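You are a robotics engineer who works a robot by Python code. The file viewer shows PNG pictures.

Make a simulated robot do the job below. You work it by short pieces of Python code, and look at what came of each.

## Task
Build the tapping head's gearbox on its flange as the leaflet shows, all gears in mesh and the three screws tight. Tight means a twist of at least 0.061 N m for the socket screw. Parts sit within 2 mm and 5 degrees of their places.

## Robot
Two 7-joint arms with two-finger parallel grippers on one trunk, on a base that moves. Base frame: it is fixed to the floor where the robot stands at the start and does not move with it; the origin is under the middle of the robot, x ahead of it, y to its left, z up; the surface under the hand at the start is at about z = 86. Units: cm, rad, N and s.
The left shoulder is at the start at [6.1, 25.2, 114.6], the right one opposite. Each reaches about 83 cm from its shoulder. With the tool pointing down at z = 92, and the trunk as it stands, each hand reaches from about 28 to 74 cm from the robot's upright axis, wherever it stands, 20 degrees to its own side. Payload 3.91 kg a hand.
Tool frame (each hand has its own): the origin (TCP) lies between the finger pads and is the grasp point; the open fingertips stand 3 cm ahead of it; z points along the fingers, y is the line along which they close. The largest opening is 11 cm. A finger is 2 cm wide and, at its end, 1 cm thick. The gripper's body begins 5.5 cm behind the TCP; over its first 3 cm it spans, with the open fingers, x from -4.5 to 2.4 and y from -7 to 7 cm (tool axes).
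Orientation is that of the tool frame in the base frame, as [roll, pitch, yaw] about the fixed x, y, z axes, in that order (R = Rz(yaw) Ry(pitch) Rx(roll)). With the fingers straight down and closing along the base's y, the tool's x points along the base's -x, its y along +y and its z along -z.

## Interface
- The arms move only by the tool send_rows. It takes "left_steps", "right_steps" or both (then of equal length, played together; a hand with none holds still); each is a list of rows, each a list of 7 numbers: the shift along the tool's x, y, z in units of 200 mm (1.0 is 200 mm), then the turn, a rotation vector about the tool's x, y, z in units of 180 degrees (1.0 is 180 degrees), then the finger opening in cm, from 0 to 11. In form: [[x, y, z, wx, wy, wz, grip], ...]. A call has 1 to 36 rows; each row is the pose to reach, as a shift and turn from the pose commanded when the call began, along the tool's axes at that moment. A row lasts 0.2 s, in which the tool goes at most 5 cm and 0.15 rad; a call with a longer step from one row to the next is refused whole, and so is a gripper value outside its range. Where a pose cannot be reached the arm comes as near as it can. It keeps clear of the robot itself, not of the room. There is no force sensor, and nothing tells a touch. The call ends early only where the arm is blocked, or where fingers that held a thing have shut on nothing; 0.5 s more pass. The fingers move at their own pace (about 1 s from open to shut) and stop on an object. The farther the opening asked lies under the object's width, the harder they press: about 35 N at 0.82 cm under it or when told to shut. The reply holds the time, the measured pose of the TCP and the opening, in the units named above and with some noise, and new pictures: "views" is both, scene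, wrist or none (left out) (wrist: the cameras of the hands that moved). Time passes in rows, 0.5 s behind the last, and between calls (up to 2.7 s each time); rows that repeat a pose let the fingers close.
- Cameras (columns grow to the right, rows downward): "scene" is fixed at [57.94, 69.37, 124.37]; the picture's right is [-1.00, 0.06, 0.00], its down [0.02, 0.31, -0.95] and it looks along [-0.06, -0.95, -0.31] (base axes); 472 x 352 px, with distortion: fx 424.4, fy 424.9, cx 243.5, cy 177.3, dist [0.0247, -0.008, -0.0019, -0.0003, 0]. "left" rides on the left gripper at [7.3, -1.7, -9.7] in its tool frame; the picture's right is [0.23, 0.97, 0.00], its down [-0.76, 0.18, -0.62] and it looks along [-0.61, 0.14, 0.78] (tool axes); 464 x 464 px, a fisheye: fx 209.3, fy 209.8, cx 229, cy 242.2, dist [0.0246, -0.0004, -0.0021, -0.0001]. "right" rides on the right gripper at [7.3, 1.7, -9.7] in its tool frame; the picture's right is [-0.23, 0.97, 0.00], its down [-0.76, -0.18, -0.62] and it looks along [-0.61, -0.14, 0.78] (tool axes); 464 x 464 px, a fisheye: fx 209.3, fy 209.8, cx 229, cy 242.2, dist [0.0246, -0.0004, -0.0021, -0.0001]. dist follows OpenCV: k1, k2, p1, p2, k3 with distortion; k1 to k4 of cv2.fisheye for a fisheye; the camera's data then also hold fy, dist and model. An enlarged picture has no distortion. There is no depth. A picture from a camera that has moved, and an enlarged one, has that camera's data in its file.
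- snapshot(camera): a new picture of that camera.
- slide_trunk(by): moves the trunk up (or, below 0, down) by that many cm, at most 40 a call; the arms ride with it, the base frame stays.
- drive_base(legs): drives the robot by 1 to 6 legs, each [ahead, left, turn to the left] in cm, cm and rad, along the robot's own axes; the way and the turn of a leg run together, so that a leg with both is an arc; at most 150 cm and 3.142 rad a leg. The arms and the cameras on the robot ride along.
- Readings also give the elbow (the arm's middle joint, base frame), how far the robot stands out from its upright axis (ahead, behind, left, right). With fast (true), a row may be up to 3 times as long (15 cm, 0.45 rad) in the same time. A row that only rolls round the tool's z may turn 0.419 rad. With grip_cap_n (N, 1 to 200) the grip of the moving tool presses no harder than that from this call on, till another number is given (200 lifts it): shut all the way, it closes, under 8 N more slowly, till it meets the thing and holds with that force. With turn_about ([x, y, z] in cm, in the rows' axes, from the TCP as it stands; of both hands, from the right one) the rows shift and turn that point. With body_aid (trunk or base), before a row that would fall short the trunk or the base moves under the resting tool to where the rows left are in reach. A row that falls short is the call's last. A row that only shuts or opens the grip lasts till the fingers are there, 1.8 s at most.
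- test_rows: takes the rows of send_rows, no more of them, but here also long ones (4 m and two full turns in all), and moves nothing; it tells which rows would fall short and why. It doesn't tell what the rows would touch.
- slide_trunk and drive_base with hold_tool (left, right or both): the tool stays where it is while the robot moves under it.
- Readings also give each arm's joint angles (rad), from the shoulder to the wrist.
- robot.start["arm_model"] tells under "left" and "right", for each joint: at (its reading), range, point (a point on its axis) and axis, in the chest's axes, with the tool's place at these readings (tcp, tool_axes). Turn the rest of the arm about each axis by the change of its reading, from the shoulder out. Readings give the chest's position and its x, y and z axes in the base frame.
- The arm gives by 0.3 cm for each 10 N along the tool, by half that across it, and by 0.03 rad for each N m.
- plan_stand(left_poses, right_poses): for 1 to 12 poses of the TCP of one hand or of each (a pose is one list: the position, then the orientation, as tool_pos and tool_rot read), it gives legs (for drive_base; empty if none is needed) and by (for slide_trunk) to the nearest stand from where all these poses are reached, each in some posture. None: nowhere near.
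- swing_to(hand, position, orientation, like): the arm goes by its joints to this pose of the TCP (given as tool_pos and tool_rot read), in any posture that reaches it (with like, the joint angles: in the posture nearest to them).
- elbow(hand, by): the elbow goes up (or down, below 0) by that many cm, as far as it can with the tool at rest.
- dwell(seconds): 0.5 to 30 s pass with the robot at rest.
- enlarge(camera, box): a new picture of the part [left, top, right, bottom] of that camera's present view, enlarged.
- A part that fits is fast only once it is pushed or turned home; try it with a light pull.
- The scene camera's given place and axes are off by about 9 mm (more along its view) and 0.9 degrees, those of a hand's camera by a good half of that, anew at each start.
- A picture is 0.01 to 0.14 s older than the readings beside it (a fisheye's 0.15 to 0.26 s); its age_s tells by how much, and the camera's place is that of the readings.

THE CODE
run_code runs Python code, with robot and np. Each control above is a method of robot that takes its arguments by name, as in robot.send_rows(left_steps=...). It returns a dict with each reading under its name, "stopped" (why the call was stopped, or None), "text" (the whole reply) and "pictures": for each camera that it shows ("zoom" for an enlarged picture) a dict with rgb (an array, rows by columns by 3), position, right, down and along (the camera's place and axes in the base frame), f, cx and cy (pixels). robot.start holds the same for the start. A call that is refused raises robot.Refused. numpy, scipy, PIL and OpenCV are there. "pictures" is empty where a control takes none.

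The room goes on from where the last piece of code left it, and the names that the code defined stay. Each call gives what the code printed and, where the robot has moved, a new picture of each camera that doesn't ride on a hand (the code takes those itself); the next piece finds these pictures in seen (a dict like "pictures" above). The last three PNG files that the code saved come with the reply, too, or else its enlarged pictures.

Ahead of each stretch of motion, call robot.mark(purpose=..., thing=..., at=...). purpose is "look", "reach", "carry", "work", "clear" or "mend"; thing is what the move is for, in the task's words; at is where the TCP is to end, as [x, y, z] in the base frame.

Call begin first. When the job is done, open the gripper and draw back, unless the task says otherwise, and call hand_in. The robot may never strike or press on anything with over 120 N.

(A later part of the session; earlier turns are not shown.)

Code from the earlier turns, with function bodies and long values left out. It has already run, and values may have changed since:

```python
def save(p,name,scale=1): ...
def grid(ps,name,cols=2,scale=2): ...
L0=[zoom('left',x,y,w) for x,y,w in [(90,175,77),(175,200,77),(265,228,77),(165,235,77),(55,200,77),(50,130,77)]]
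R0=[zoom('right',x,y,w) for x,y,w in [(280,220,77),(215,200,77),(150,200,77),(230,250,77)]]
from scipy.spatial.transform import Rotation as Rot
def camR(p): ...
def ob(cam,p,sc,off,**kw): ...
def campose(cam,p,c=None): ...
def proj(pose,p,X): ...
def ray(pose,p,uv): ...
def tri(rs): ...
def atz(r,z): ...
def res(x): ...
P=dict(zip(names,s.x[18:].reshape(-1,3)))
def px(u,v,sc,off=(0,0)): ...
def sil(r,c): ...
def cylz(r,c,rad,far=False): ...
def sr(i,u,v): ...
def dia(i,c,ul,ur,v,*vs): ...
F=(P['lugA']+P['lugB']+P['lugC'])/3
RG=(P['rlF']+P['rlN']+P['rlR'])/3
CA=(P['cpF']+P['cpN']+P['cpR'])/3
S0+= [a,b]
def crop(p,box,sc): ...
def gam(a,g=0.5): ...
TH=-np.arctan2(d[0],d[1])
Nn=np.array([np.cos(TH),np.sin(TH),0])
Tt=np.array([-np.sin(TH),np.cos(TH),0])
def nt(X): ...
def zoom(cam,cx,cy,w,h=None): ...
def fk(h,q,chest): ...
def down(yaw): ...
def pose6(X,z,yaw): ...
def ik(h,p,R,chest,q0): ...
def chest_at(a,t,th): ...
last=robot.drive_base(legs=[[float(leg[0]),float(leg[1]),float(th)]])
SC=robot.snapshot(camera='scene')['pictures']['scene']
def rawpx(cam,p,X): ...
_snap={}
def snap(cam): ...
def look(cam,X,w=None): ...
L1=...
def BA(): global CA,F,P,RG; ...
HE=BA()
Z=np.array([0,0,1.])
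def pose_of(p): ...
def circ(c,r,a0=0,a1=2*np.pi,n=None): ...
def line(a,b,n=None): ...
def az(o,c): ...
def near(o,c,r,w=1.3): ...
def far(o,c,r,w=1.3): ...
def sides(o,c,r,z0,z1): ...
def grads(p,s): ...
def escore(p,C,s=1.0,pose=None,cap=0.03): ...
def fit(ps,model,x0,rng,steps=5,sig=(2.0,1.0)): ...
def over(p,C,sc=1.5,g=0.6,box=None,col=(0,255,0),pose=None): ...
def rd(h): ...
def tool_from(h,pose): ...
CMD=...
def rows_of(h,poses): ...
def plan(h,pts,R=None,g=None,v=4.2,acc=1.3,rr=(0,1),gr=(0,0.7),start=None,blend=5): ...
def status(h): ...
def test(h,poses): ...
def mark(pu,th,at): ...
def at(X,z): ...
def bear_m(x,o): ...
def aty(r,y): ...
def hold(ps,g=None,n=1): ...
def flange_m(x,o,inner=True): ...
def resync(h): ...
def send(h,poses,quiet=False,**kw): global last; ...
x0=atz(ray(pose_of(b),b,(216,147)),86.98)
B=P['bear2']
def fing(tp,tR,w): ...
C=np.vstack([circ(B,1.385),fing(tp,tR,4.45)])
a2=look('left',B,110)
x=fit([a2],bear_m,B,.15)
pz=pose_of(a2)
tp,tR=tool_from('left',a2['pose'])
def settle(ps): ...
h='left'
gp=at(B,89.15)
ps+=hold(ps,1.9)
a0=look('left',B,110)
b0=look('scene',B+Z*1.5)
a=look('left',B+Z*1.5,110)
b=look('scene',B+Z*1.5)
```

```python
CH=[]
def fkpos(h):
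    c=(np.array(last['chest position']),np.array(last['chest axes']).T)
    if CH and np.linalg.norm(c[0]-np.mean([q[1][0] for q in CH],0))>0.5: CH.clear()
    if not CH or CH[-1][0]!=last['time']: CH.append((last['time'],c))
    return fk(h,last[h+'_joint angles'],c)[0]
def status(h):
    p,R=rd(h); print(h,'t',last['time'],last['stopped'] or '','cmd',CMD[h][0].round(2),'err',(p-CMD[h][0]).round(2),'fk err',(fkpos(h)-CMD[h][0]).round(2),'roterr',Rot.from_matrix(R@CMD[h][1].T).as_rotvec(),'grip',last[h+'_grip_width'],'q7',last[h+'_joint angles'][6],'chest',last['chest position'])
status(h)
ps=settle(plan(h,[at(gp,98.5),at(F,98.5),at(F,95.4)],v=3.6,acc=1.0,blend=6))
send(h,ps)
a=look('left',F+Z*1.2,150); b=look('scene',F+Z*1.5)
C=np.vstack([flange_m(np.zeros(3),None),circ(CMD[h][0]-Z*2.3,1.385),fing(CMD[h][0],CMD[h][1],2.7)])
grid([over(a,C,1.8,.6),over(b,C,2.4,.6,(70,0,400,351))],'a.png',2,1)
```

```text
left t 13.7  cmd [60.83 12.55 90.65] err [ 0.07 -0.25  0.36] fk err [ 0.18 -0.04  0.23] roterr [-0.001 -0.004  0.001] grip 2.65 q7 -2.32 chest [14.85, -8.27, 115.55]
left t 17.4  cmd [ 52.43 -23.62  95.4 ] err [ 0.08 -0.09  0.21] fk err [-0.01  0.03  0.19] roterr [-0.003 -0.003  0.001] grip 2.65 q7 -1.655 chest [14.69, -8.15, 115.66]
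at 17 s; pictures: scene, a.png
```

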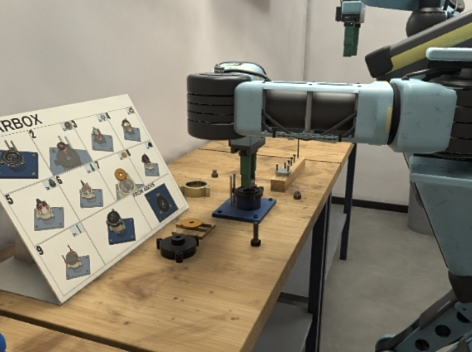

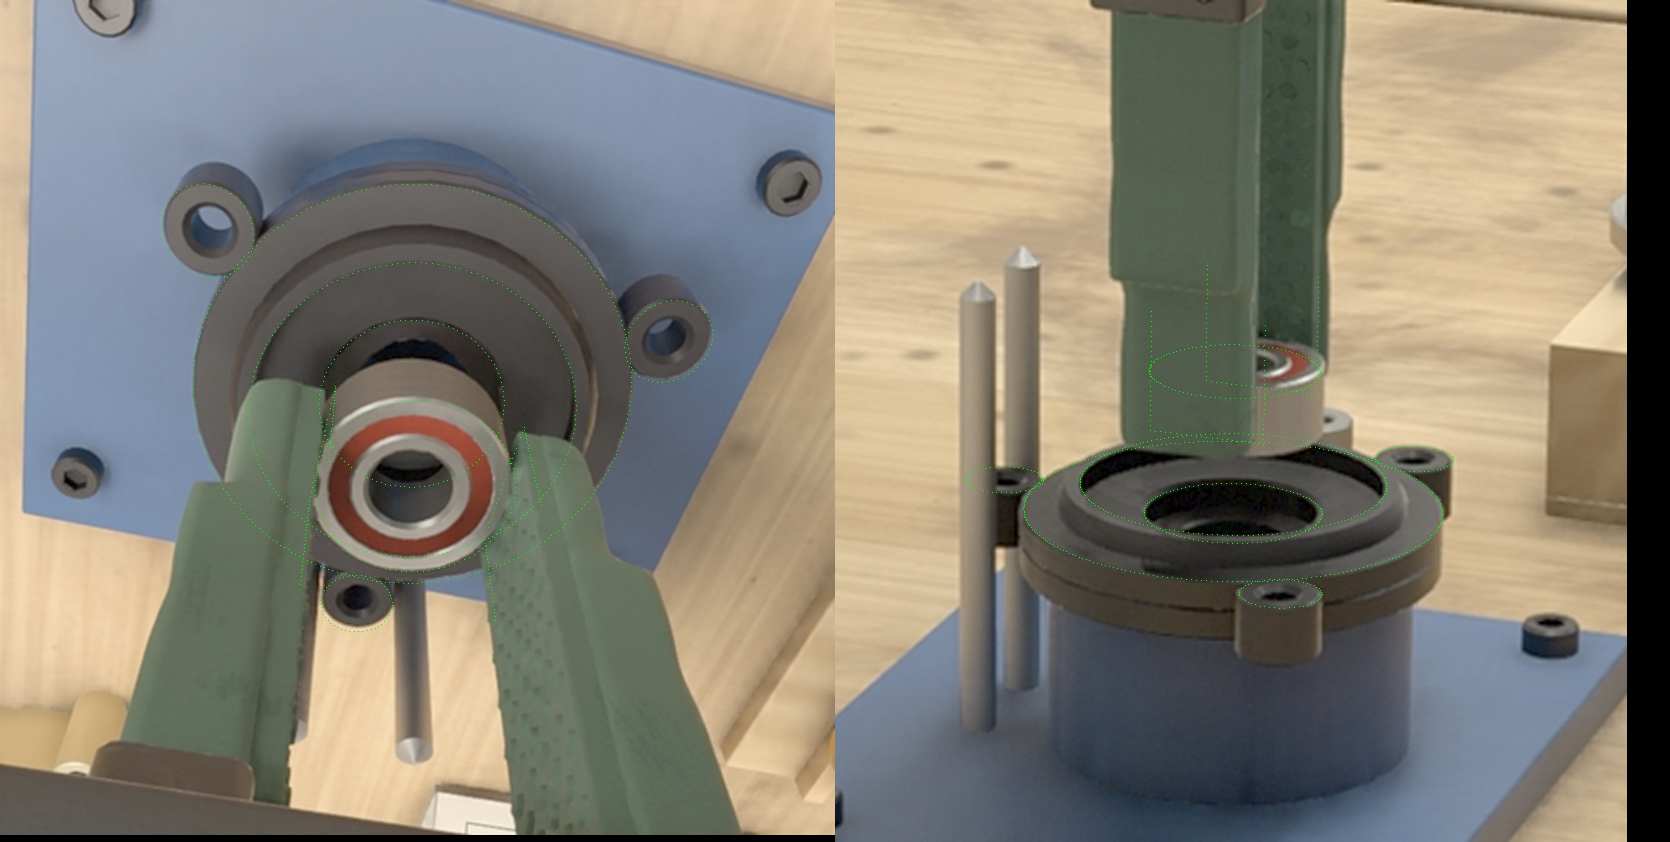

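```python
def register(p,model,rng=.2,steps=7):
    p.pop('pose',None); o,R=pose_of(p)
    if p['cam']=='scene':
        x=fit([p],lambda x,o_:model(R[:,:2]@x,o_),[0,0],.06,5,(1.,.7)); d=R[:,:2]@x
    else: d=fit([p],model,[0,0,0],rng,steps)
    p['pose']=(o-d,R); return d
print(register(a,flange_m),register(b,flange_m)); SPOSE=b['pose']
tp,tR=tool_from(h,a['pose']); print('tool',tp,tp-CMD[h][0])
x=fit([a,b],bear_m,CMD[h][0]-Z*2.2,.12); print('bearing',x,x-F,'in tool',tR.T@(x-tp))
print(fit([a],bear_m,x,.05)-F)
print('bottom edge',fit([a,b],lambda y,o:near(o,at(x,y[0]),1.39,.9),[x[2]-1.2],.15,9)-x[2])
for r0,z0 in[(1.45,-.06),(2.5,.45),(3.41,0)]: print(fit([a,b],lambda y,o:circ(F+[y[0],y[1],y[2]],y[3]),[0,0,z0,r0],.04,3))
```

```text
[-0.022  0.012 -0.09 ] [ 0.006  0.004 -0.014]
tool [ 52.498 -23.744  95.527] [ 0.071 -0.121  0.127]
bearing [ 52.369 -23.695  93.23 ] [-0.058 -0.072  2.499] in tool [ 0.143 -0.003  2.297]
[-0.008 -0.079  2.433]
bottom edge [-1.149]
[-0.051  0.004  0.041  1.43 ]
[0.018 0.002 0.441 2.483]
[ 0.014  0.006 -0.005  3.438]
at 17 s; pictures: none, as the robot has not moved
```

```python
def look(cam,X,w=None):
    p=SC if cam=='scene' else snap(cam); uv=rawpx(cam,p,X)
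    z=zoom(cam,uv[0],uv[1],w or (78 if cam=='scene' else 77)); z['st']='scene' if cam=='scene' else cam+str(last['time'])
    if cam=='scene': z['pose']=SPOSE
    return z
c0=CMD[h][0]+[.055,.072,0]
send(h,settle(plan(h,[c0-Z*.6,c0-Z*1.15],acc=.5)))
a=look('left',F+Z*.8,150); b=look('scene',F+Z*1.5)
register(a,flange_m); tp,tR=tool_from(h,a['pose']); print('tool',tp,tp-CMD[h][0])
x=fit([a,b],bear_m,tp+tR@[.14,0,2.3],.06); print('bearing',x-F,'in tool',tR.T@(x-tp))
if np.linalg.norm((x-F)[:2])<0.07:
    c0=CMD[h][0]-at(x-F,0); dz=(x-F)[2]-0.72
    send(h,settle(plan(h,[c0-Z*.1,c0-Z*dz],acc=.25,v=.3)))
    a=look('left',F+Z*.8,150); b=look('scene',F+Z*1.5)
    register(a,flange_m); tp,tR=tool_from(h,a['pose']); print('tool',tp,tp-CMD[h][0])
    x=fit([a,b],bear_m,tp+tR@[.14,0,2.3],.06); print('bearing',x-F,'in tool',tR.T@(x-tp))
grid([over(a,circ(x,1.385),1.3,.6),over(b,circ(x,1.385),1.7,.6,(70,0,400,351))],'a.png',2,1)
```

```text
left t 18.5  cmd [ 52.48 -23.55  94.25] err [-0.07 -0.15  0.28] fk err [-0.06 -0.03  0.27] roterr [-0.001 -0.004  0.001] grip 2.65 q7 -1.656 chest [14.69, -8.15, 115.66]
tool [ 52.506 -23.706  94.478] [ 0.024 -0.154  0.228]
bearing [-0.015 -0.039  1.401] in tool [0.107 0.004 2.346]
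left t 19.8  cmd [ 52.5  -23.51  93.57] err [-0.1  -0.09  0.83] fk err [-0.12 -0.04  0.65] roterr [-0.002 -0.003  0.002] grip 2.65 q7 -1.656 chest [14.65, -8.16, 115.69]
tool [ 52.436 -23.728  94.266] [-0.062 -0.216  0.697]
bearing [-0.085 -0.063  1.201] in tool [0.119 0.004 2.334]
at 20 s; pictures: scene, a.png
```

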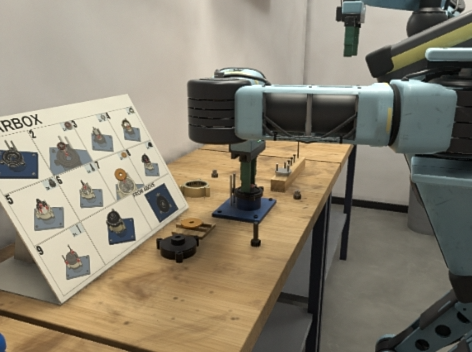

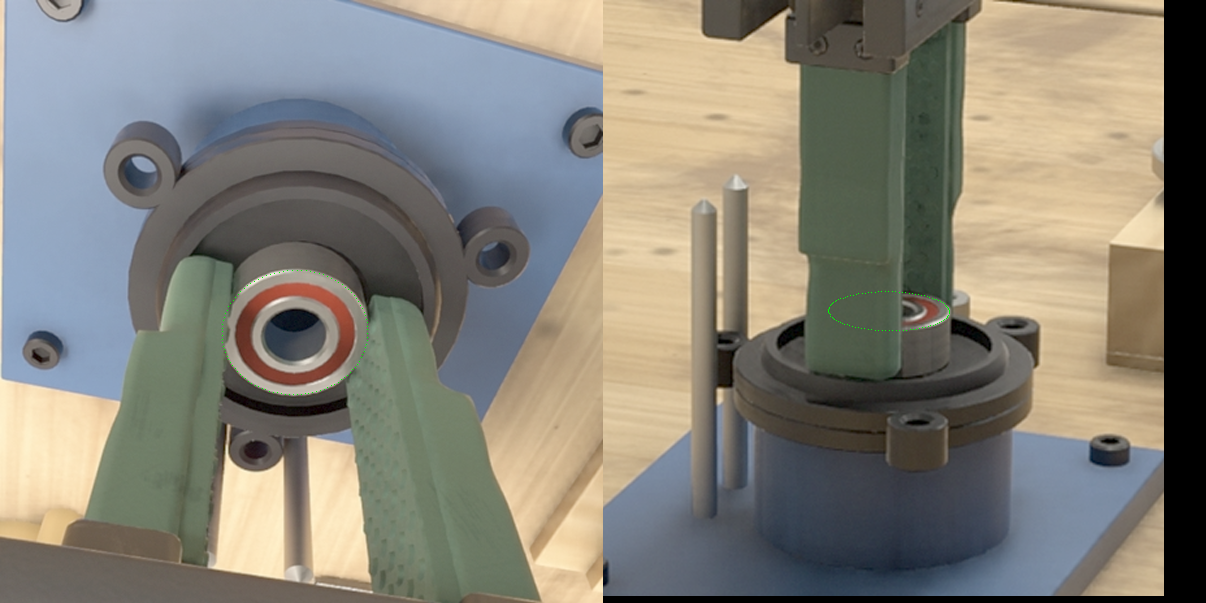

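```python
def chk_bear():
    global a,b,x,tp,tR
    a=look('left',F+Z*.8,150); b=look('scene',F+Z*1.5)
    register(a,flange_m); tp,tR=tool_from(h,a['pose']); print('tool',tp,tp-CMD[h][0])
    x=fit([a,b],bear_m,tp+tR@[.12,0,2.33],.06); print('bearing',x-F,'in tool',tR.T@(x-tp))
    grid([over(a,circ(x,1.385),1.3,.6,(80,100,380,400)),over(b,circ(x,1.385),1.7,.6,(100,90,380,320))],'a.png',2,1)
mark('work','bearing',at(F,93.8))
c0=CMD[h][0].copy()
send(h,settle(plan(h,[c0+[.06,.04,.25],c0+[.14,.10,.25]],acc=.25,v=.3)))
chk_bear()
```

```text
left t 20.7  cmd [ 52.64 -23.41  93.82] err [-0.24 -0.19  0.58] fk err [-0.18 -0.17  0.53] roterr [-0.004 -0.002  0.   ] grip 2.65 q7 -1.656 chest [14.66, -8.19, 115.69]
tool [ 52.448 -23.73   94.253] [-0.19  -0.317  0.434]
bearing [-0.087 -0.064  1.207] in tool [ 0.127 -0.001  2.315]
at 21 s; pictures: scene, a.png
```

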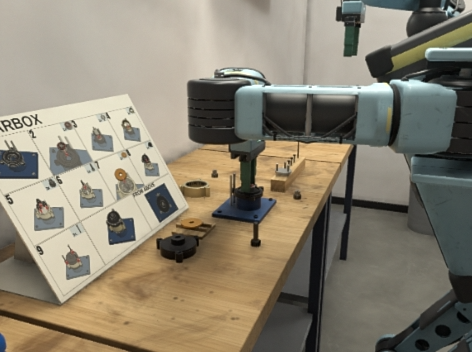

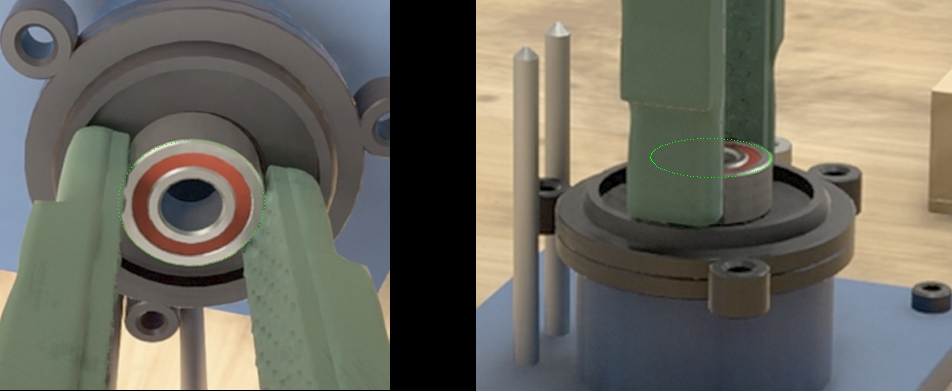

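```python
send(h,settle(plan(h,[[52.55,-23.48,94.2]],acc=.3,v=.3)))
chk_bear(); print(last['left_joint angles'])
```

```text
left t 21.7  cmd [ 52.55 -23.48  94.2 ] err [-0.07  0.06  0.2 ] fk err [0.03 0.06 0.25] roterr [-0.004 -0.002  0.   ] grip 2.65 q7 -1.658 chest [14.7, -8.17, 115.67]
tool [ 52.485 -23.682  94.288] [-0.065 -0.202  0.088]
bearing [-0.06  -0.02   1.254] in tool [ 0.128 -0.001  2.303]
[2.016, 0.271, -1.607, 1.74, -1.583, 1.532, -1.658]
at 22 s; pictures: scene, a.png
```

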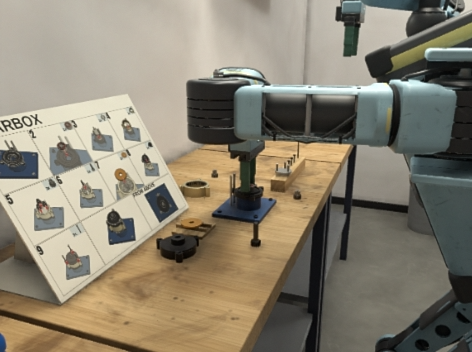

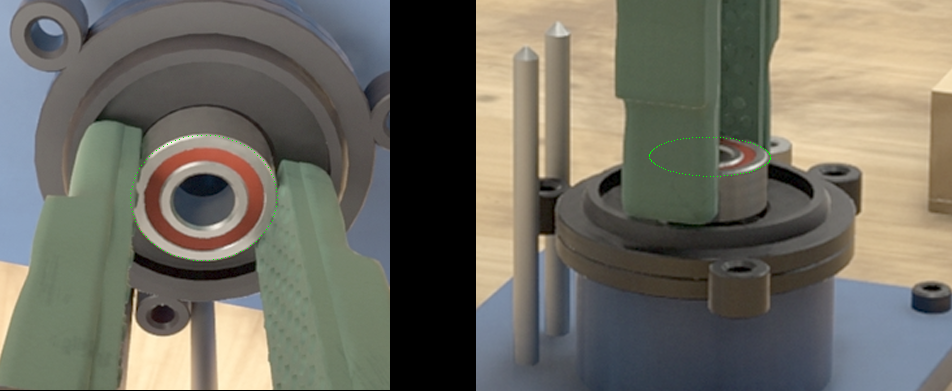

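```python
c0=CMD[h][0]+[.07,.025,0]; R=CMD[h][1]; g=CMD[h][2]
send(h,[(c0,R,g),(c0-Z*.1,R,g),(c0-Z*.22,R,g),(c0-Z*.34,R,g),(c0-Z*.38,R,g),(c0-Z*.385,R,g)])
chk_bear(); print(last['left_joint angles'])
```

```text
left t 22.9  cmd [ 52.62 -23.46  93.82] err [-0.05 -0.11  0.5 ] fk err [-0.06  0.    0.44] roterr [-0.003 -0.002  0.   ] grip 2.65 q7 -1.662 chest [14.66, -8.18, 115.68]
tool [ 52.598 -23.61   94.315] [-0.022 -0.155  0.5  ]
bearing [0.091 0.058 1.213] in tool [0.092 0.01  2.371]
[2.012, 0.269, -1.609, 1.735, -1.583, 1.532, -1.662]
at 23 s; pictures: scene, a.png
```

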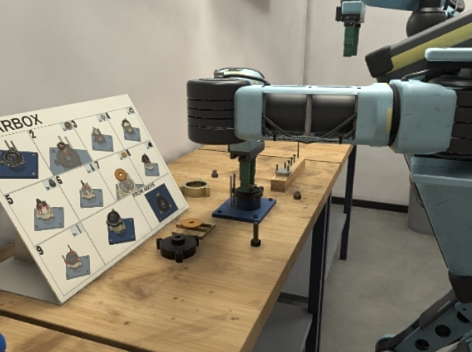

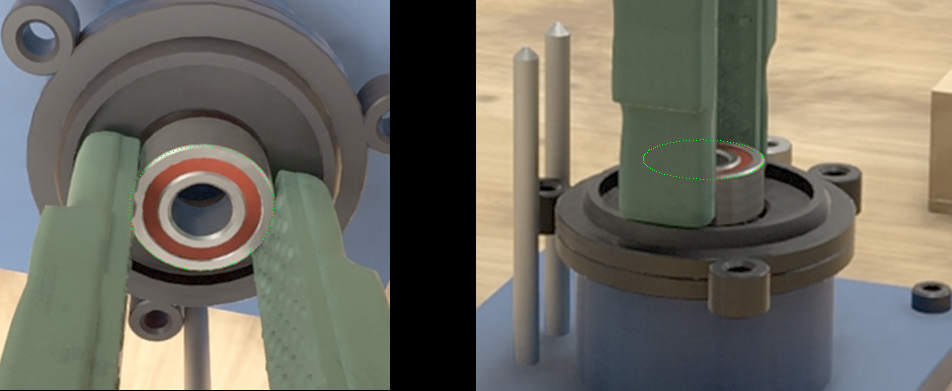

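```python
c0=np.array([52.53,-23.51,94.15])
send(h,[(at(CMD[h][0],94.1),R,g),(c0,R,g),(c0,R,g),(c0,R,g)])
chk_bear(); print(last['left_joint angles'])
```

```text
left t 23.8  cmd [ 52.53 -23.51  94.15] err [-0.14 -0.23  0.21] fk err [-0.04 -0.02  0.22] roterr [-0.003 -0.002  0.   ] grip 2.65 q7 -1.656 chest [14.69, -8.2, 115.67]
tool [ 52.544 -23.708  94.357] [ 0.014 -0.198  0.207]
bearing [ 0.001 -0.038  1.309] in tool [0.127 0.001 2.317]
[2.014, 0.267, -1.607, 1.737, -1.583, 1.534, -1.656]
at 24 s; pictures: scene, a.png
```

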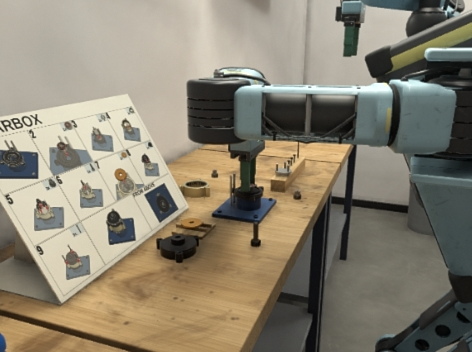

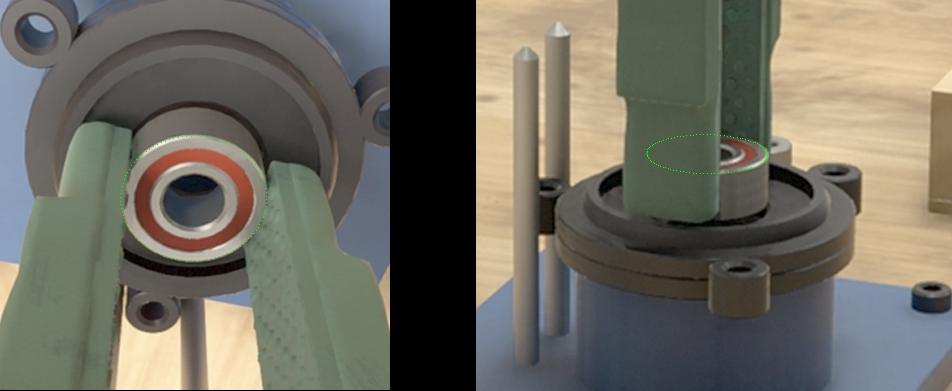

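```python
c0=np.array([52.53,-23.495,94.15])
send(h,[(c0-Z*.1,R,g),(c0-Z*.2,R,g),(c0-Z*.27,R,g),(c0-Z*.27,R,g)])
chk_bear(); print(last['left_joint angles'])
```

```text
left t 24.7  cmd [ 52.53 -23.5   93.88] err [ 0.1  -0.25  0.36] fk err [-0.02 -0.1   0.37] roterr [-0.003 -0.002  0.   ] grip 2.65 q7 -1.66 chest [14.67, -8.19, 115.68]
tool [ 52.59  -23.718  94.317] [ 0.06  -0.223  0.437]
bearing [ 0.088 -0.05   1.209] in tool [0.086 0.011 2.378]
[2.012, 0.265, -1.609, 1.733, -1.585, 1.532, -1.66]
at 25 s; pictures: scene, a.png
```

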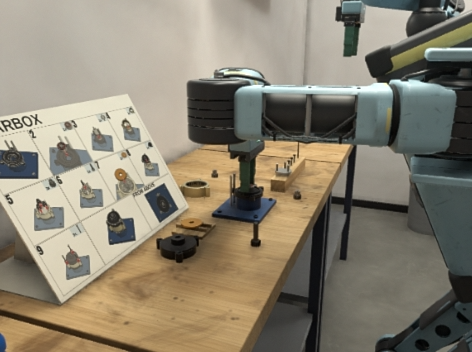

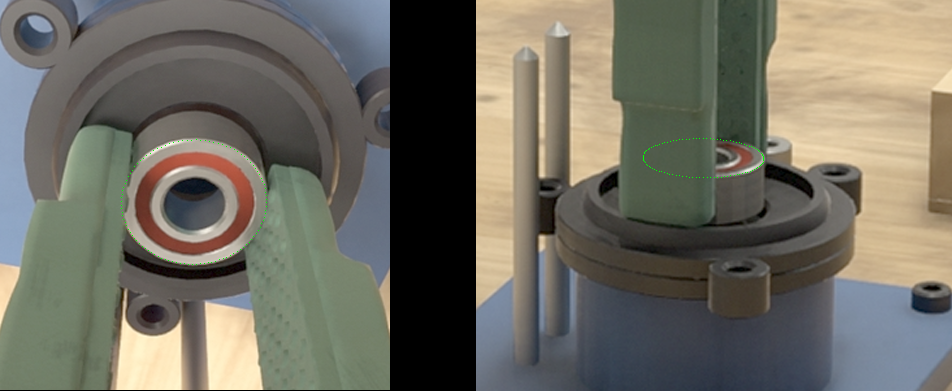

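```python
c0=CMD[h][0].copy()
send(h,[(c0-Nn*d,R,g) for d in(.05,.10,.15,.19,.19,.19)])
chk_bear(); print(last['left_joint angles'])
```

```text
left t 26.0  cmd [ 52.35 -23.42  93.88] err [ 0.25 -0.31  0.36] fk err [ 0.26 -0.09  0.43] roterr [-0.001 -0.006  0.001] grip 2.65 q7 -1.658 chest [14.69, -8.22, 115.68]
tool [ 52.567 -23.684  94.308] [ 0.212 -0.262  0.428]
bearing [ 0.066 -0.023  1.214] in tool [0.098 0.011 2.363]
[2.014, 0.269, -1.609, 1.738, -1.588, 1.532, -1.658]
at 26 s; pictures: scene, a.png
```

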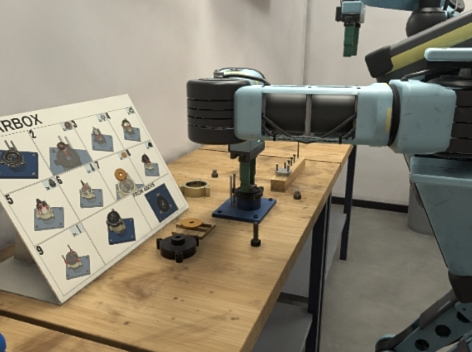

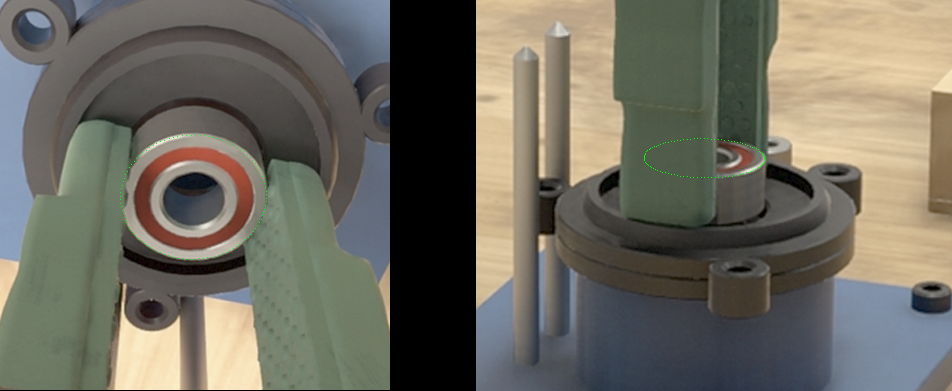

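```python
a1=look('left',F+Z*.5-Nn*.9-Tt*1.3,77)
grid([over(a1,None,1.6,.45),over(b,None,5,.45,(160,160,310,290))],'a.png',2,1)
```

```text
at 26 s; pictures: a.png
```

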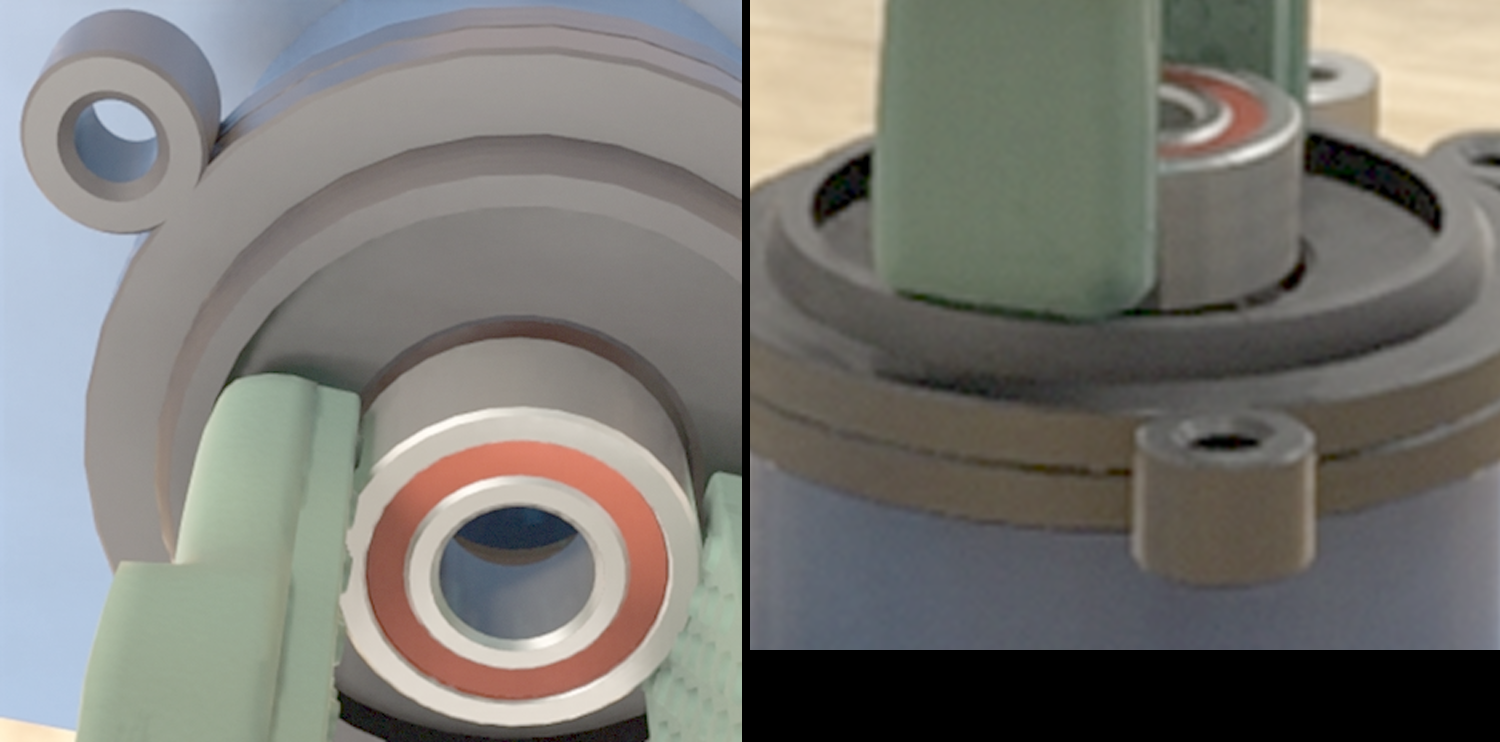

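```python
c0=at(CMD[h][0]+Nn*.06,94.03)
mark('clear','bearing',c0)
send(h,[(c0,R,g),(c0,R,g),(c0,R,3.3)])
a=look('left',F+Z*.8,150); b=look('scene',F+Z*1.5)
register(a,flange_m); tp,tR=tool_from(h,a['pose']); print('tool',tp,tp-CMD[h][0])
x=fit([a,b],bear_m,F+Z*.75,.1); print('bearing',x-F)
grid([over(a,circ(x,1.385),1.3,.6,(80,100,380,400)),over(b,circ(x,1.385),1.7,.6,(100,90,380,320))],'a.png',2,1)
```

```text
left t 26.9  cmd [ 52.41 -23.44  94.03] err [ 0.04 -0.22  0.28] fk err [-0.02 -0.03  0.26] roterr [-0.001 -0.002  0.001] grip 3.34 q7 -1.656 chest [14.69, -8.2, 115.67]
tool [ 52.513 -23.622  94.295] [ 0.103 -0.178  0.265]
bearing [0.042 0.009 0.69 ]
at 27 s; pictures: scene, a.png
```

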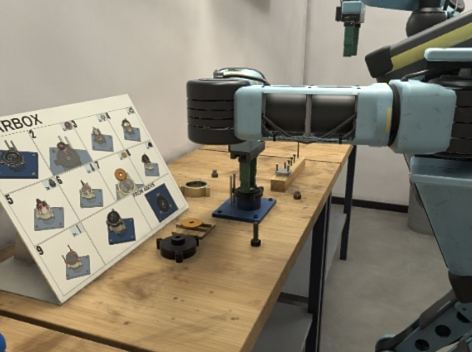

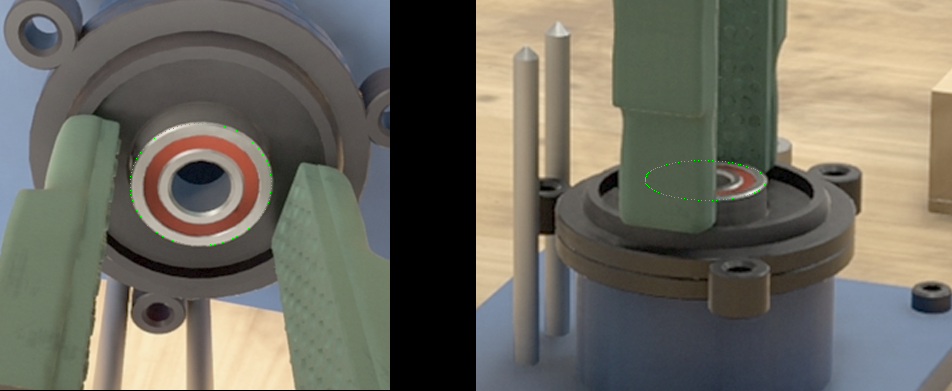

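```python
park=50*Nn+25*Tt+Z*112
mark('clear','bearing',park)
send('left',plan('left',[at(CMD['left'][0],104),park],blend=7))
chest=(np.array(last['chest position']),np.array(last['chest axes']).T)
angs=[np.arctan2(*(P[k]-CA)[[1,0]]) for k in('cpF','cpN','cpR')]; aC=np.angle(np.mean(np.exp(3j*(np.array(angs)-TH))))/3; print('carrier angle',np.degrees(aC))
q1,e=ik('right',at(CA,105),down(TH+aC/2),chest,np.array([2.0,.9,-1.4,2.2,-1.4,1.7,-2.1])); print(q1,e)
q0=np.array(last['right_joint angles'])
for u in np.linspace(0,1,8): p_,R_=fk('right',q0+(q1-q0)*u,chest); print(nt(p_).round(1),R_[:,2].round(2))
```

```text
left t 29.8  cmd [ 55.78   3.74 112.  ] err [0.04 0.12 0.09] fk err [0.13 0.05 0.06] roterr [-0.003 -0.001  0.001] grip 3.34 q7 -1.946 chest [14.75, -8.31, 115.64]
carrier angle 29.973226578986427
[ 2.288  0.835 -1.594  2.081 -1.326  1.637 -2.161] 4.707492712610911e-05
[ 40.4 -35.  123.5] [-0.  0. -1.]
[ 41.3 -39.6 120.7] [ 0.11  0.13 -0.99]
[ 43.1 -41.3 116.6] [ 0.18  0.25 -0.95]
[ 46.  -39.8 112.7] [ 0.2   0.35 -0.91]
[ 49.1 -35.6 109.6] [ 0.16  0.4  -0.9 ]
[ 51.6 -30.2 107.6] [ 0.09  0.37 -0.92]
[ 53.2 -25.1 106.1] [ 0.03  0.23 -0.97]
[ 54.5 -22.  105. ] [ 0. -0. -1.]
at 30 s; pictures: scene
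```

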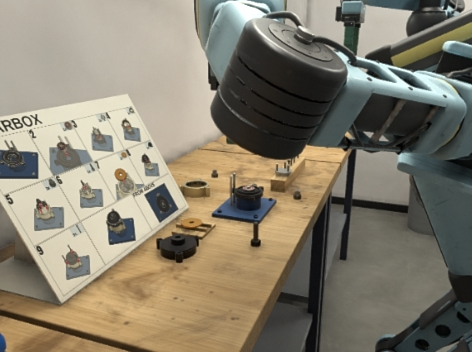

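```python
h='right'; yC=TH+np.radians(15)
mark('reach','planet carrier',at(CA,92.5))
p6=pose6(CA,103.0,yC)
last=robot.swing_to(hand='right',position=p6[:3],orientation=p6[3:],like=[float(v) for v in q1]); CMD[h]=[at(CA,103),down(yC),11.0]; status(h); print(last['right_joint angles'])
if not last['stopped']:
    send(h,settle(plan(h,[at(CA,96)],g=6.4,acc=.9)))
    a=look(h,at(CA,90.8),150)
    def carr_m(x,o,ang=0,rd_=2.33,hp=2.0):
        c=np.array(x[:3]); C=[circ(c,rd_)]
        for k in range(3):
            t=TH+ang+k*2*np.pi/3; l=c+1.8*np.array([np.cos(t),np.sin(t),0]); C+=[sides(o,l,.295,.1,hp-.2),near(o,l,.295)]
        return np.vstack(C)
    x=fit([S0[1],R0[1],L1[4],L0[5]],lambda x,o:carr_m(x,o,x[3],x[4]),[*at(CA,90.3),aC,2.33],[.08,.08,.08,.02,.04],3); print('carrier',x); CX=x
    print('thick',fit([S0[1],R0[1],L1[4],L0[5]],lambda y,o:near(o,x[:3]+Z*y[0],x[4],1),[-.55],.2,9))
    print(register(a,lambda d,o:carr_m(CX[:3]+d,o,CX[3],CX[4]))); tp,tR=tool_from(h,a['pose']); print('tool',tp,tp-CMD[h][0])
    C=np.vstack([carr_m(CX,a['pose'][0],CX[3],CX[4]),fing(tp,tR,6.4)])
    grid([over(a,C,1.5,.8),over(S0[1],carr_m(CX,SPOSE[0],CX[3],CX[4]),4,.8,(110,150,284,324))],'a.png',2,1)
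```

```text
right t 34.3  cmd [ 41.75 -41.37 103.  ] err [0.18 0.06 0.1 ] fk err [0.1  0.07 0.01] roterr [ 0.001  0.004 -0.003] grip 10.97 q7 -2.149 chest [14.82, -8.19, 115.69]
[2.183, 0.84, -1.532, 2.093, -1.391, 1.656, -2.149]
right t 36.1  cmd [ 41.75 -41.37  96.  ] err [0.15 0.   0.03] fk err [ 0.2  -0.16  0.14] roterr [ 0.001  0.002 -0.001] grip 6.39 q7 -2.142 chest [14.77, -8.43, 115.84]
carrier [ 41.764 -41.365  90.3     0.523   2.305]
thick [-0.559]
[-0.097  0.039  0.208]
tool [ 41.868 -41.416  95.941] [ 0.114 -0.045 -0.059]
at 36 s; pictures: scene, a.png
```

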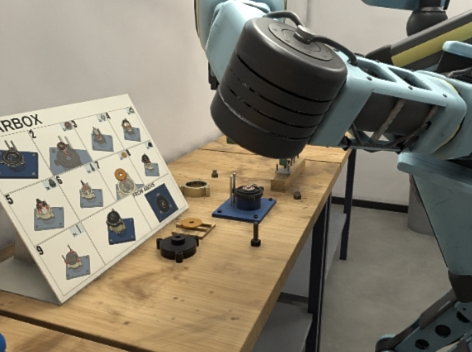

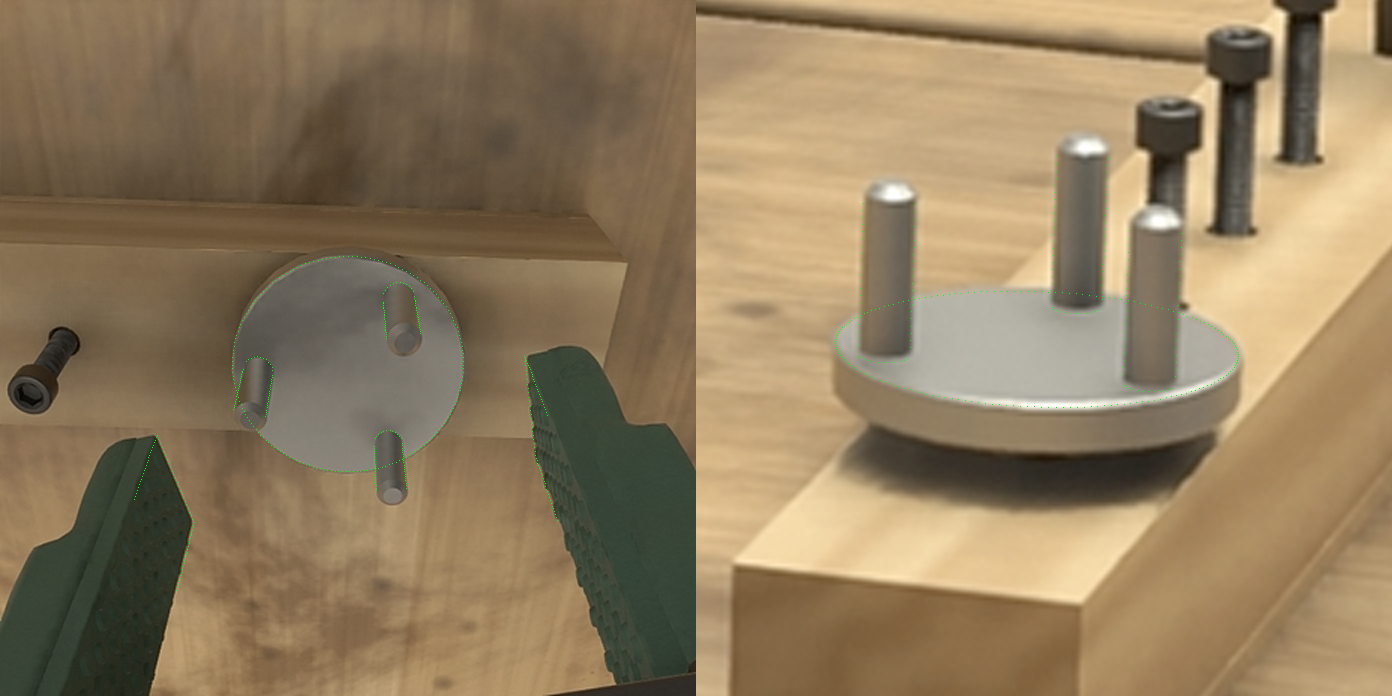

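```python
off=tp-CMD[h][0]; gp=at(CX[:3]-off,92.35)
ps=settle(plan(h,[gp],g=5.6,acc=.8)); ps+=hold(ps,3.7)
send(h,ps,grip_cap_n=20)
a0=look(h,at(CA,90.8),150); a0['pose']=(CMD[h][0]+rd(h)[1]@HE[h][0],rd(h)[1]@HE[h][1])
x=fit([a0],lambda x,o:carr_m(x,o,x[3],2.305),CX[:4],[.15,.15,.15,.01],3); print('carrier in tool',rd(h)[1].T@(x[:3]-CMD[h][0]),x[3])
assert 4.2<last['right_grip_width']<4.8
mark('carry','planet carrier',at(F,94.3))
p1=plan(h,[at(gp,100.5),at(F,100.5),at(F,98.8)],down(TH-np.radians(15)),v=3.2,acc=.8,blend=3,rr=(.25,.9))
send(h,settle(p1))
a=look(h,F+Z*3,170); b=look('scene',F+Z*3)
print(register(a,flange_m)); tp,tR=tool_from(h,a['pose']); print('tool',tp,tp-CMD[h][0])
x=fit([a,b],lambda x,o:carr_m(x,o,x[3],2.305),[*(tp-Z*2.1),0],[.15,.15,.15,.02],3); print('carrier',x[:3]-F,x[3],'in tool',tR.T@(x[:3]-tp))
def cm(p): return np.vstack([carr_m(x,p['pose'][0],x[3],2.305),sides(p['pose'][0],x[:3],.58,-4.2,-1),flange_m(np.zeros(3),None)])
grid([over(a,cm(a),1.6,.6),over(b,cm(b),2.1,.6,(70,0,400,351))],'a.png',2,1)
```

```text
right t 38.2  cmd [ 41.65 -41.32  92.35] err [0.01 0.01 0.01] fk err [ 0.07 -0.15  0.11] roterr [ 0.001  0.004 -0.001] grip 4.58 q7 -2.136 chest [14.77, -8.43, 115.84]
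carrier in tool [-0.112 -0.025  2.09 ] 0.5225146620038843
right t 41.3  cmd [ 52.43 -23.62  98.8 ] err [-0.21 -0.03  0.07] fk err [-0.04  0.11  0.03] roterr [-0.002  0.004  0.001] grip 4.58 q7 -1.414 chest [14.79, -8.19, 115.54]
[-0.063  0.064 -0.011]
tool [ 52.456 -23.683  98.826] [ 0.029 -0.059  0.026]
carrier [ 0.035 -0.1    6.06 ] 0.0063195718794805174 in tool [-0.032 -0.022  2.036]
at 41 s; pictures: scene, a.png
```

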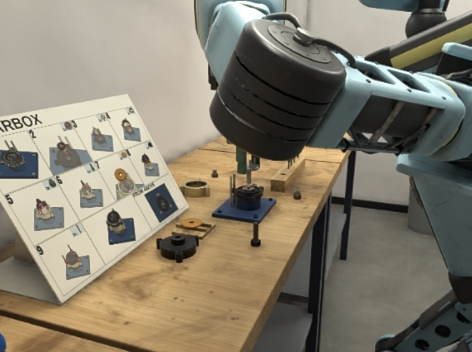

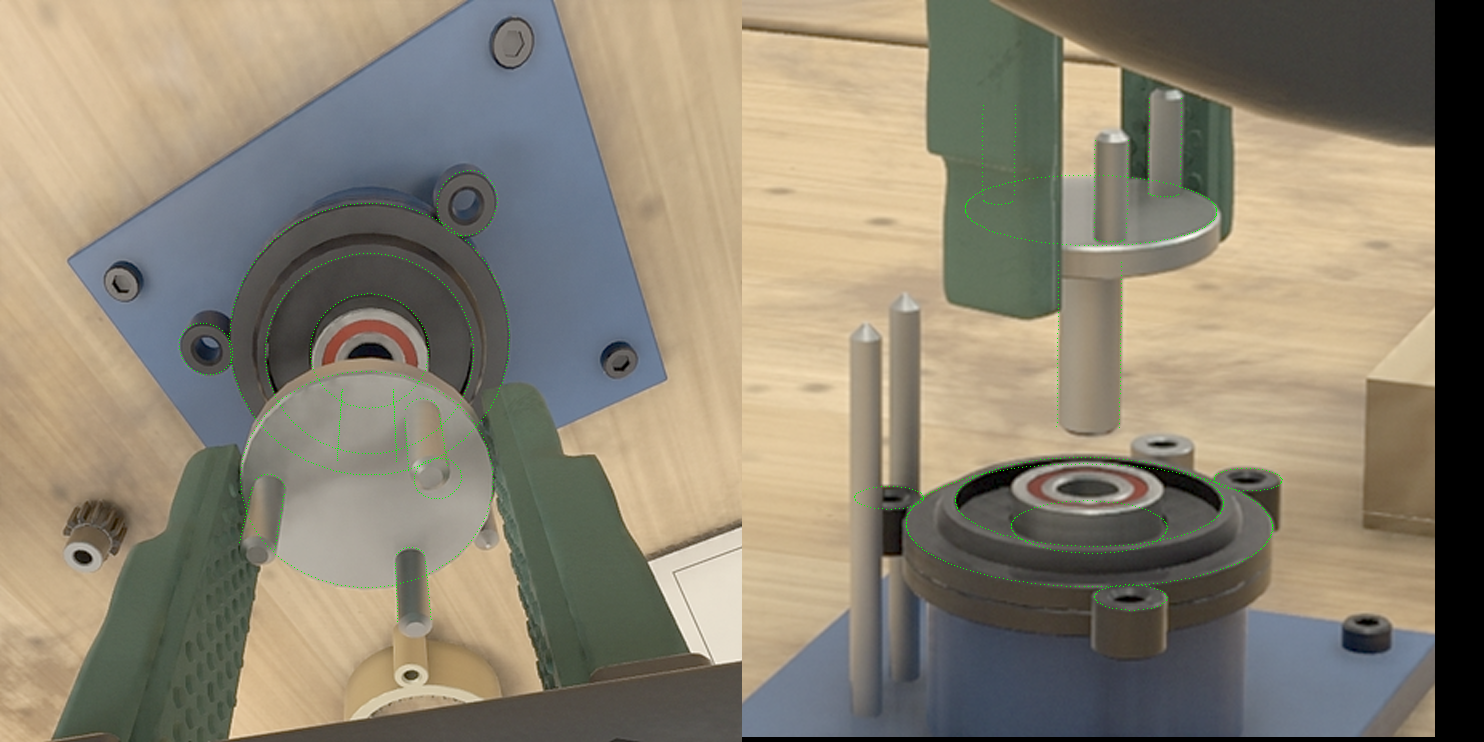

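```python
BC=fit([a,b],lambda y,o:bear_m(y,o) if o[1]>50 else np.vstack([near(o,y,r_,1.1) for r_ in(1.15,.84)]),F+Z*.7,.06); print('bearing',BC-F)
def chk_carr(show=True):
    global a,b,x,tp,tR
    a=look(h,(F+CMD[h][0]-Z*2)/2,170); b=look('scene',F+Z*3)
    register(a,lambda d,o:flange_m(d,o,False)); tp,tR=tool_from(h,a['pose']); print('tool',tp,tp-CMD[h][0])
    x=fit([a,b],lambda x,o:carr_m(x,o,x[3],2.305),[*(tp-Z*2.04),0],[.1,.1,.1,.02],3); print('carrier',x[:3]-F,x[3],'in tool',tR.T@(x[:3]-tp))
    grid([over(a,cm(a),1.2,.6),over(b,cm(b),1.6,.6,(70,0,400,351))],'a.png',2,1)
c0=CMD[h][0]+at(BC-x[:3],0)
send(h,settle(plan(h,[c0-Z*.3,c0-Z*1.05],acc=.4)))
chk_carr()
e=at(BC-x[:3],0); print(e)
if np.linalg.norm(e)<.1:
    c0=CMD[h][0]+e*.7
    send(h,settle(plan(h,[c0-Z*.05,c0-Z*.55],acc=.15,v=.25))); chk_carr()
```

```text
bearing [0.028 0.007 0.715]
right t 42.5  cmd [ 52.42 -23.52  97.75] err [ 0.13 -0.05 -0.02] fk err [0.11 0.1  0.02] roterr [-0.002  0.004  0.001] grip 4.58 q7 -1.414 chest [14.78, -8.2, 115.54]
tool [ 52.546 -23.569  97.708] [ 0.125 -0.053 -0.042]
carrier [0.15  0.01  5.025] 0.0031808463699474834 in tool [-0.054 -0.008  1.953]
[-0.121 -0.003  0.   ]
at 43 s; pictures: scene, a.png
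```

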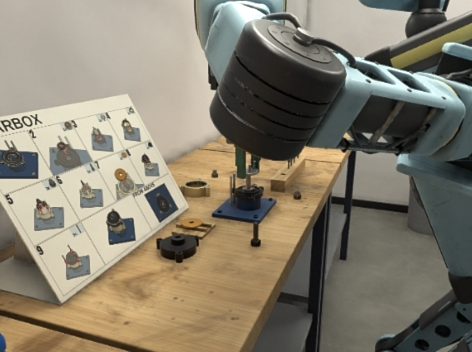

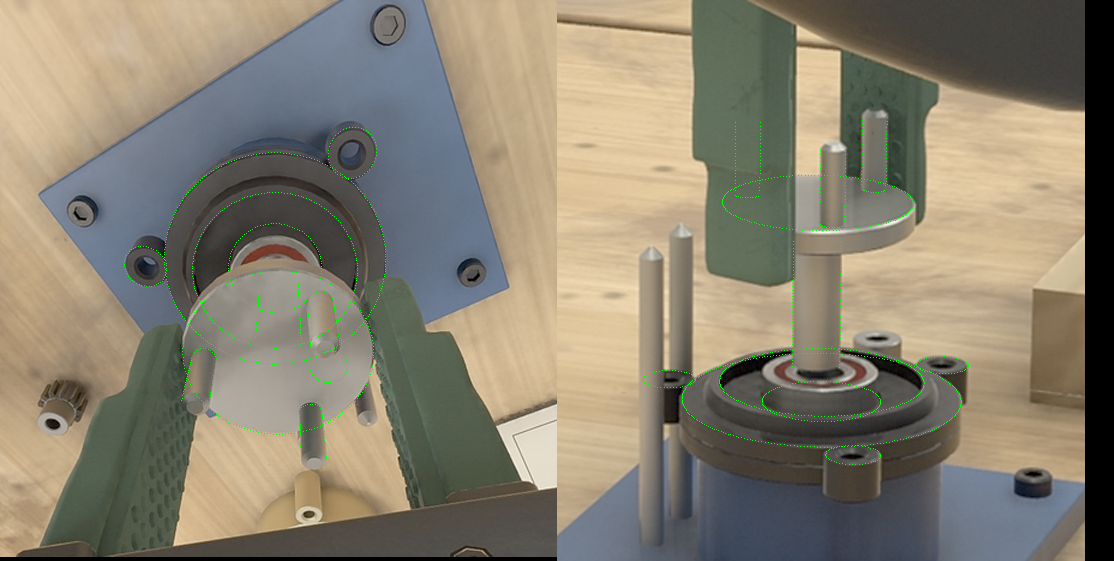

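```python
def steps(h,ds,g=None,R=None):
    p,R0_,g0=CMD[h]; return [(p+np.array(d),R0_ if R is None else R,g0 if g is None else g) for d in ds]
send(h,steps(h,[e,e-Z*.04,e-Z*.15,e-Z*.28,e-Z*.42,e-Z*.45])); chk_carr()
```

```text
right t 43.8  cmd [ 52.3  -23.52  97.3 ] err [-0.01  0.01 -0.05] fk err [0.04 0.11 0.01] roterr [-0.002  0.004  0.001] grip 4.58 q7 -1.41 chest [14.79, -8.2, 115.54]
tool [ 52.382 -23.615  97.22 ] [ 0.082 -0.096 -0.08 ]
carrier [-0.007 -0.04   4.507] 0.0007353849636690506 in tool [-0.066 -0.009  1.981]
at 44 s; pictures: scene, a.png
```

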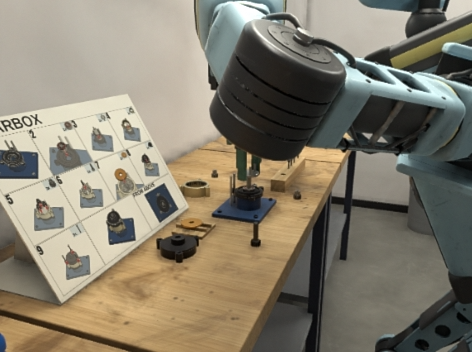

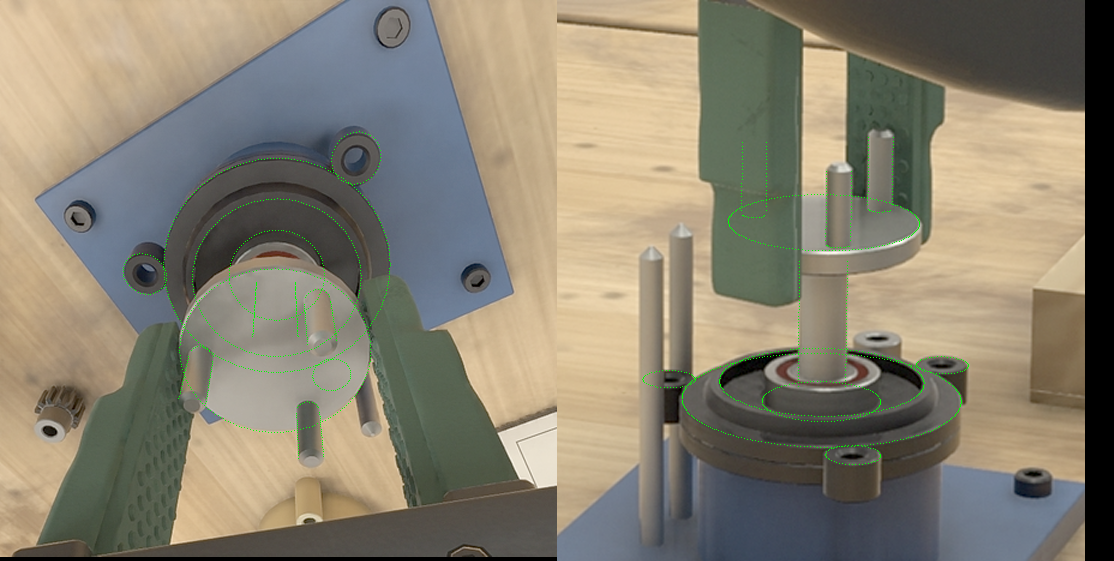

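```python
c0=CMD[h][0]+[.01,.03,0]
send(h,settle(plan(h,[c0-Z*2.93],acc=.3,v=.8))); chk_carr()
assert x[2]-F[2]<1.7
mark('clear','planet carrier',CMD[h][0])
send(h,steps(h,[[0,0,0]],g=5.4))
a=look(h,F+Z*1.3,170); b=look('scene',F+Z*2); register(a,lambda d,o:flange_m(d,o,False))
x=fit([a,b],lambda x,o:carr_m(x,o,x[3],2.305),[*(F+Z*1.3),0],[.1,.1,.1,.04],3); print('carrier',x[:3]-F,x[3])
im1=over(b,cm(b),1.6,.6,(70,0,400,351))
def ring_m(x,o,H=2.5):
    c=np.array(x[:3]); C=[circ(c,3.39),circ(c,2.87)]
    for k in range(3):
        t=TH+x[3]+k*2*np.pi/3; l=c+4*np.array([np.cos(t),np.sin(t),0]); C+=[circ(l,.64),circ(l-Z*.09,.28)]
    return np.vstack(C)
RX=fit([S0[2],R0[3],L1[2],L0[4]],ring_m,[*RG,np.radians(42.7)],[.06,.06,.06,.02],3); print('ring',RX,np.degrees(RX[3]))
if abs(x[2]-F[2]-1.3)<.15:
    mark('reach','ring gear',at(RX,89.4))
    ps=settle(plan(h,[at(CMD[h][0],100.5),at(RX,100),at(RX,93)],down(TH+RX[3]),8.2,rr=(.15,.95),gr=(.2,.7),blend=5)); print(test(h,ps))
    send(h,ps)
    a=look(h,RX[:3],190); print(register(a,lambda d,o:ring_m(RX+np.r_[d,0],o))); tp,tR=tool_from(h,a['pose']); print('tool',tp,tp-CMD[h][0])
    grid([im1,over(a,np.vstack([ring_m(RX,None),fing(tp,tR,8.2)]),1.3,.8)],'a.png',2,1)
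```

```text
right t 45.6  cmd [ 52.31 -23.49  94.37] err [ 0.17 -0.12  0.03] fk err [ 0.14  0.12 -0.06] roterr [-0.001  0.006  0.001] grip 4.58 q7 -1.408 chest [14.78, -8.2, 115.54]
tool [ 52.413 -23.641  94.294] [ 0.103 -0.152 -0.076]
carrier [ 0.055 -0.111  1.441] 0.004256198723369036 in tool [-0.121 -0.021  2.122]
right t 46.3  cmd [ 52.31 -23.49  94.37] err [ 0.17 -0.1   0.02] fk err [0.09 0.03 0.01] roterr [-0.002 -0.001  0.002] grip 5.35 q7 -1.407 chest [14.71, -8.3, 115.71]
carrier [0.031 0.045 1.359] 0.00678032709004608
ring [ 65.54  -35.895  88.321   0.741] 42.4609863729304
right hand would fall short: row 11, 12, 13, 14 (row 11: joint 7 at its end (1 is at the shoulder); short by 0.8 cm and 0.017 rad; another posture of the arm reaches the last pose; with body_aid the robot looks for a place from which the rows are in reach)
right t 48.9  cmd [ 65.54 -35.89  93.  ] err [ 0.18 -0.2   1.67] fk err [ 0.12 -0.2   1.75] roterr [-0.003 -0.002 -0.036] grip 8.16 q7 -3.007 chest [14.71, -8.3, 115.71]
[-0.067  0.15   0.183]
tool [ 65.69  -36.275  94.547] [ 0.15  -0.381  1.547]
at 49 s; pictures: scene, a.png
```

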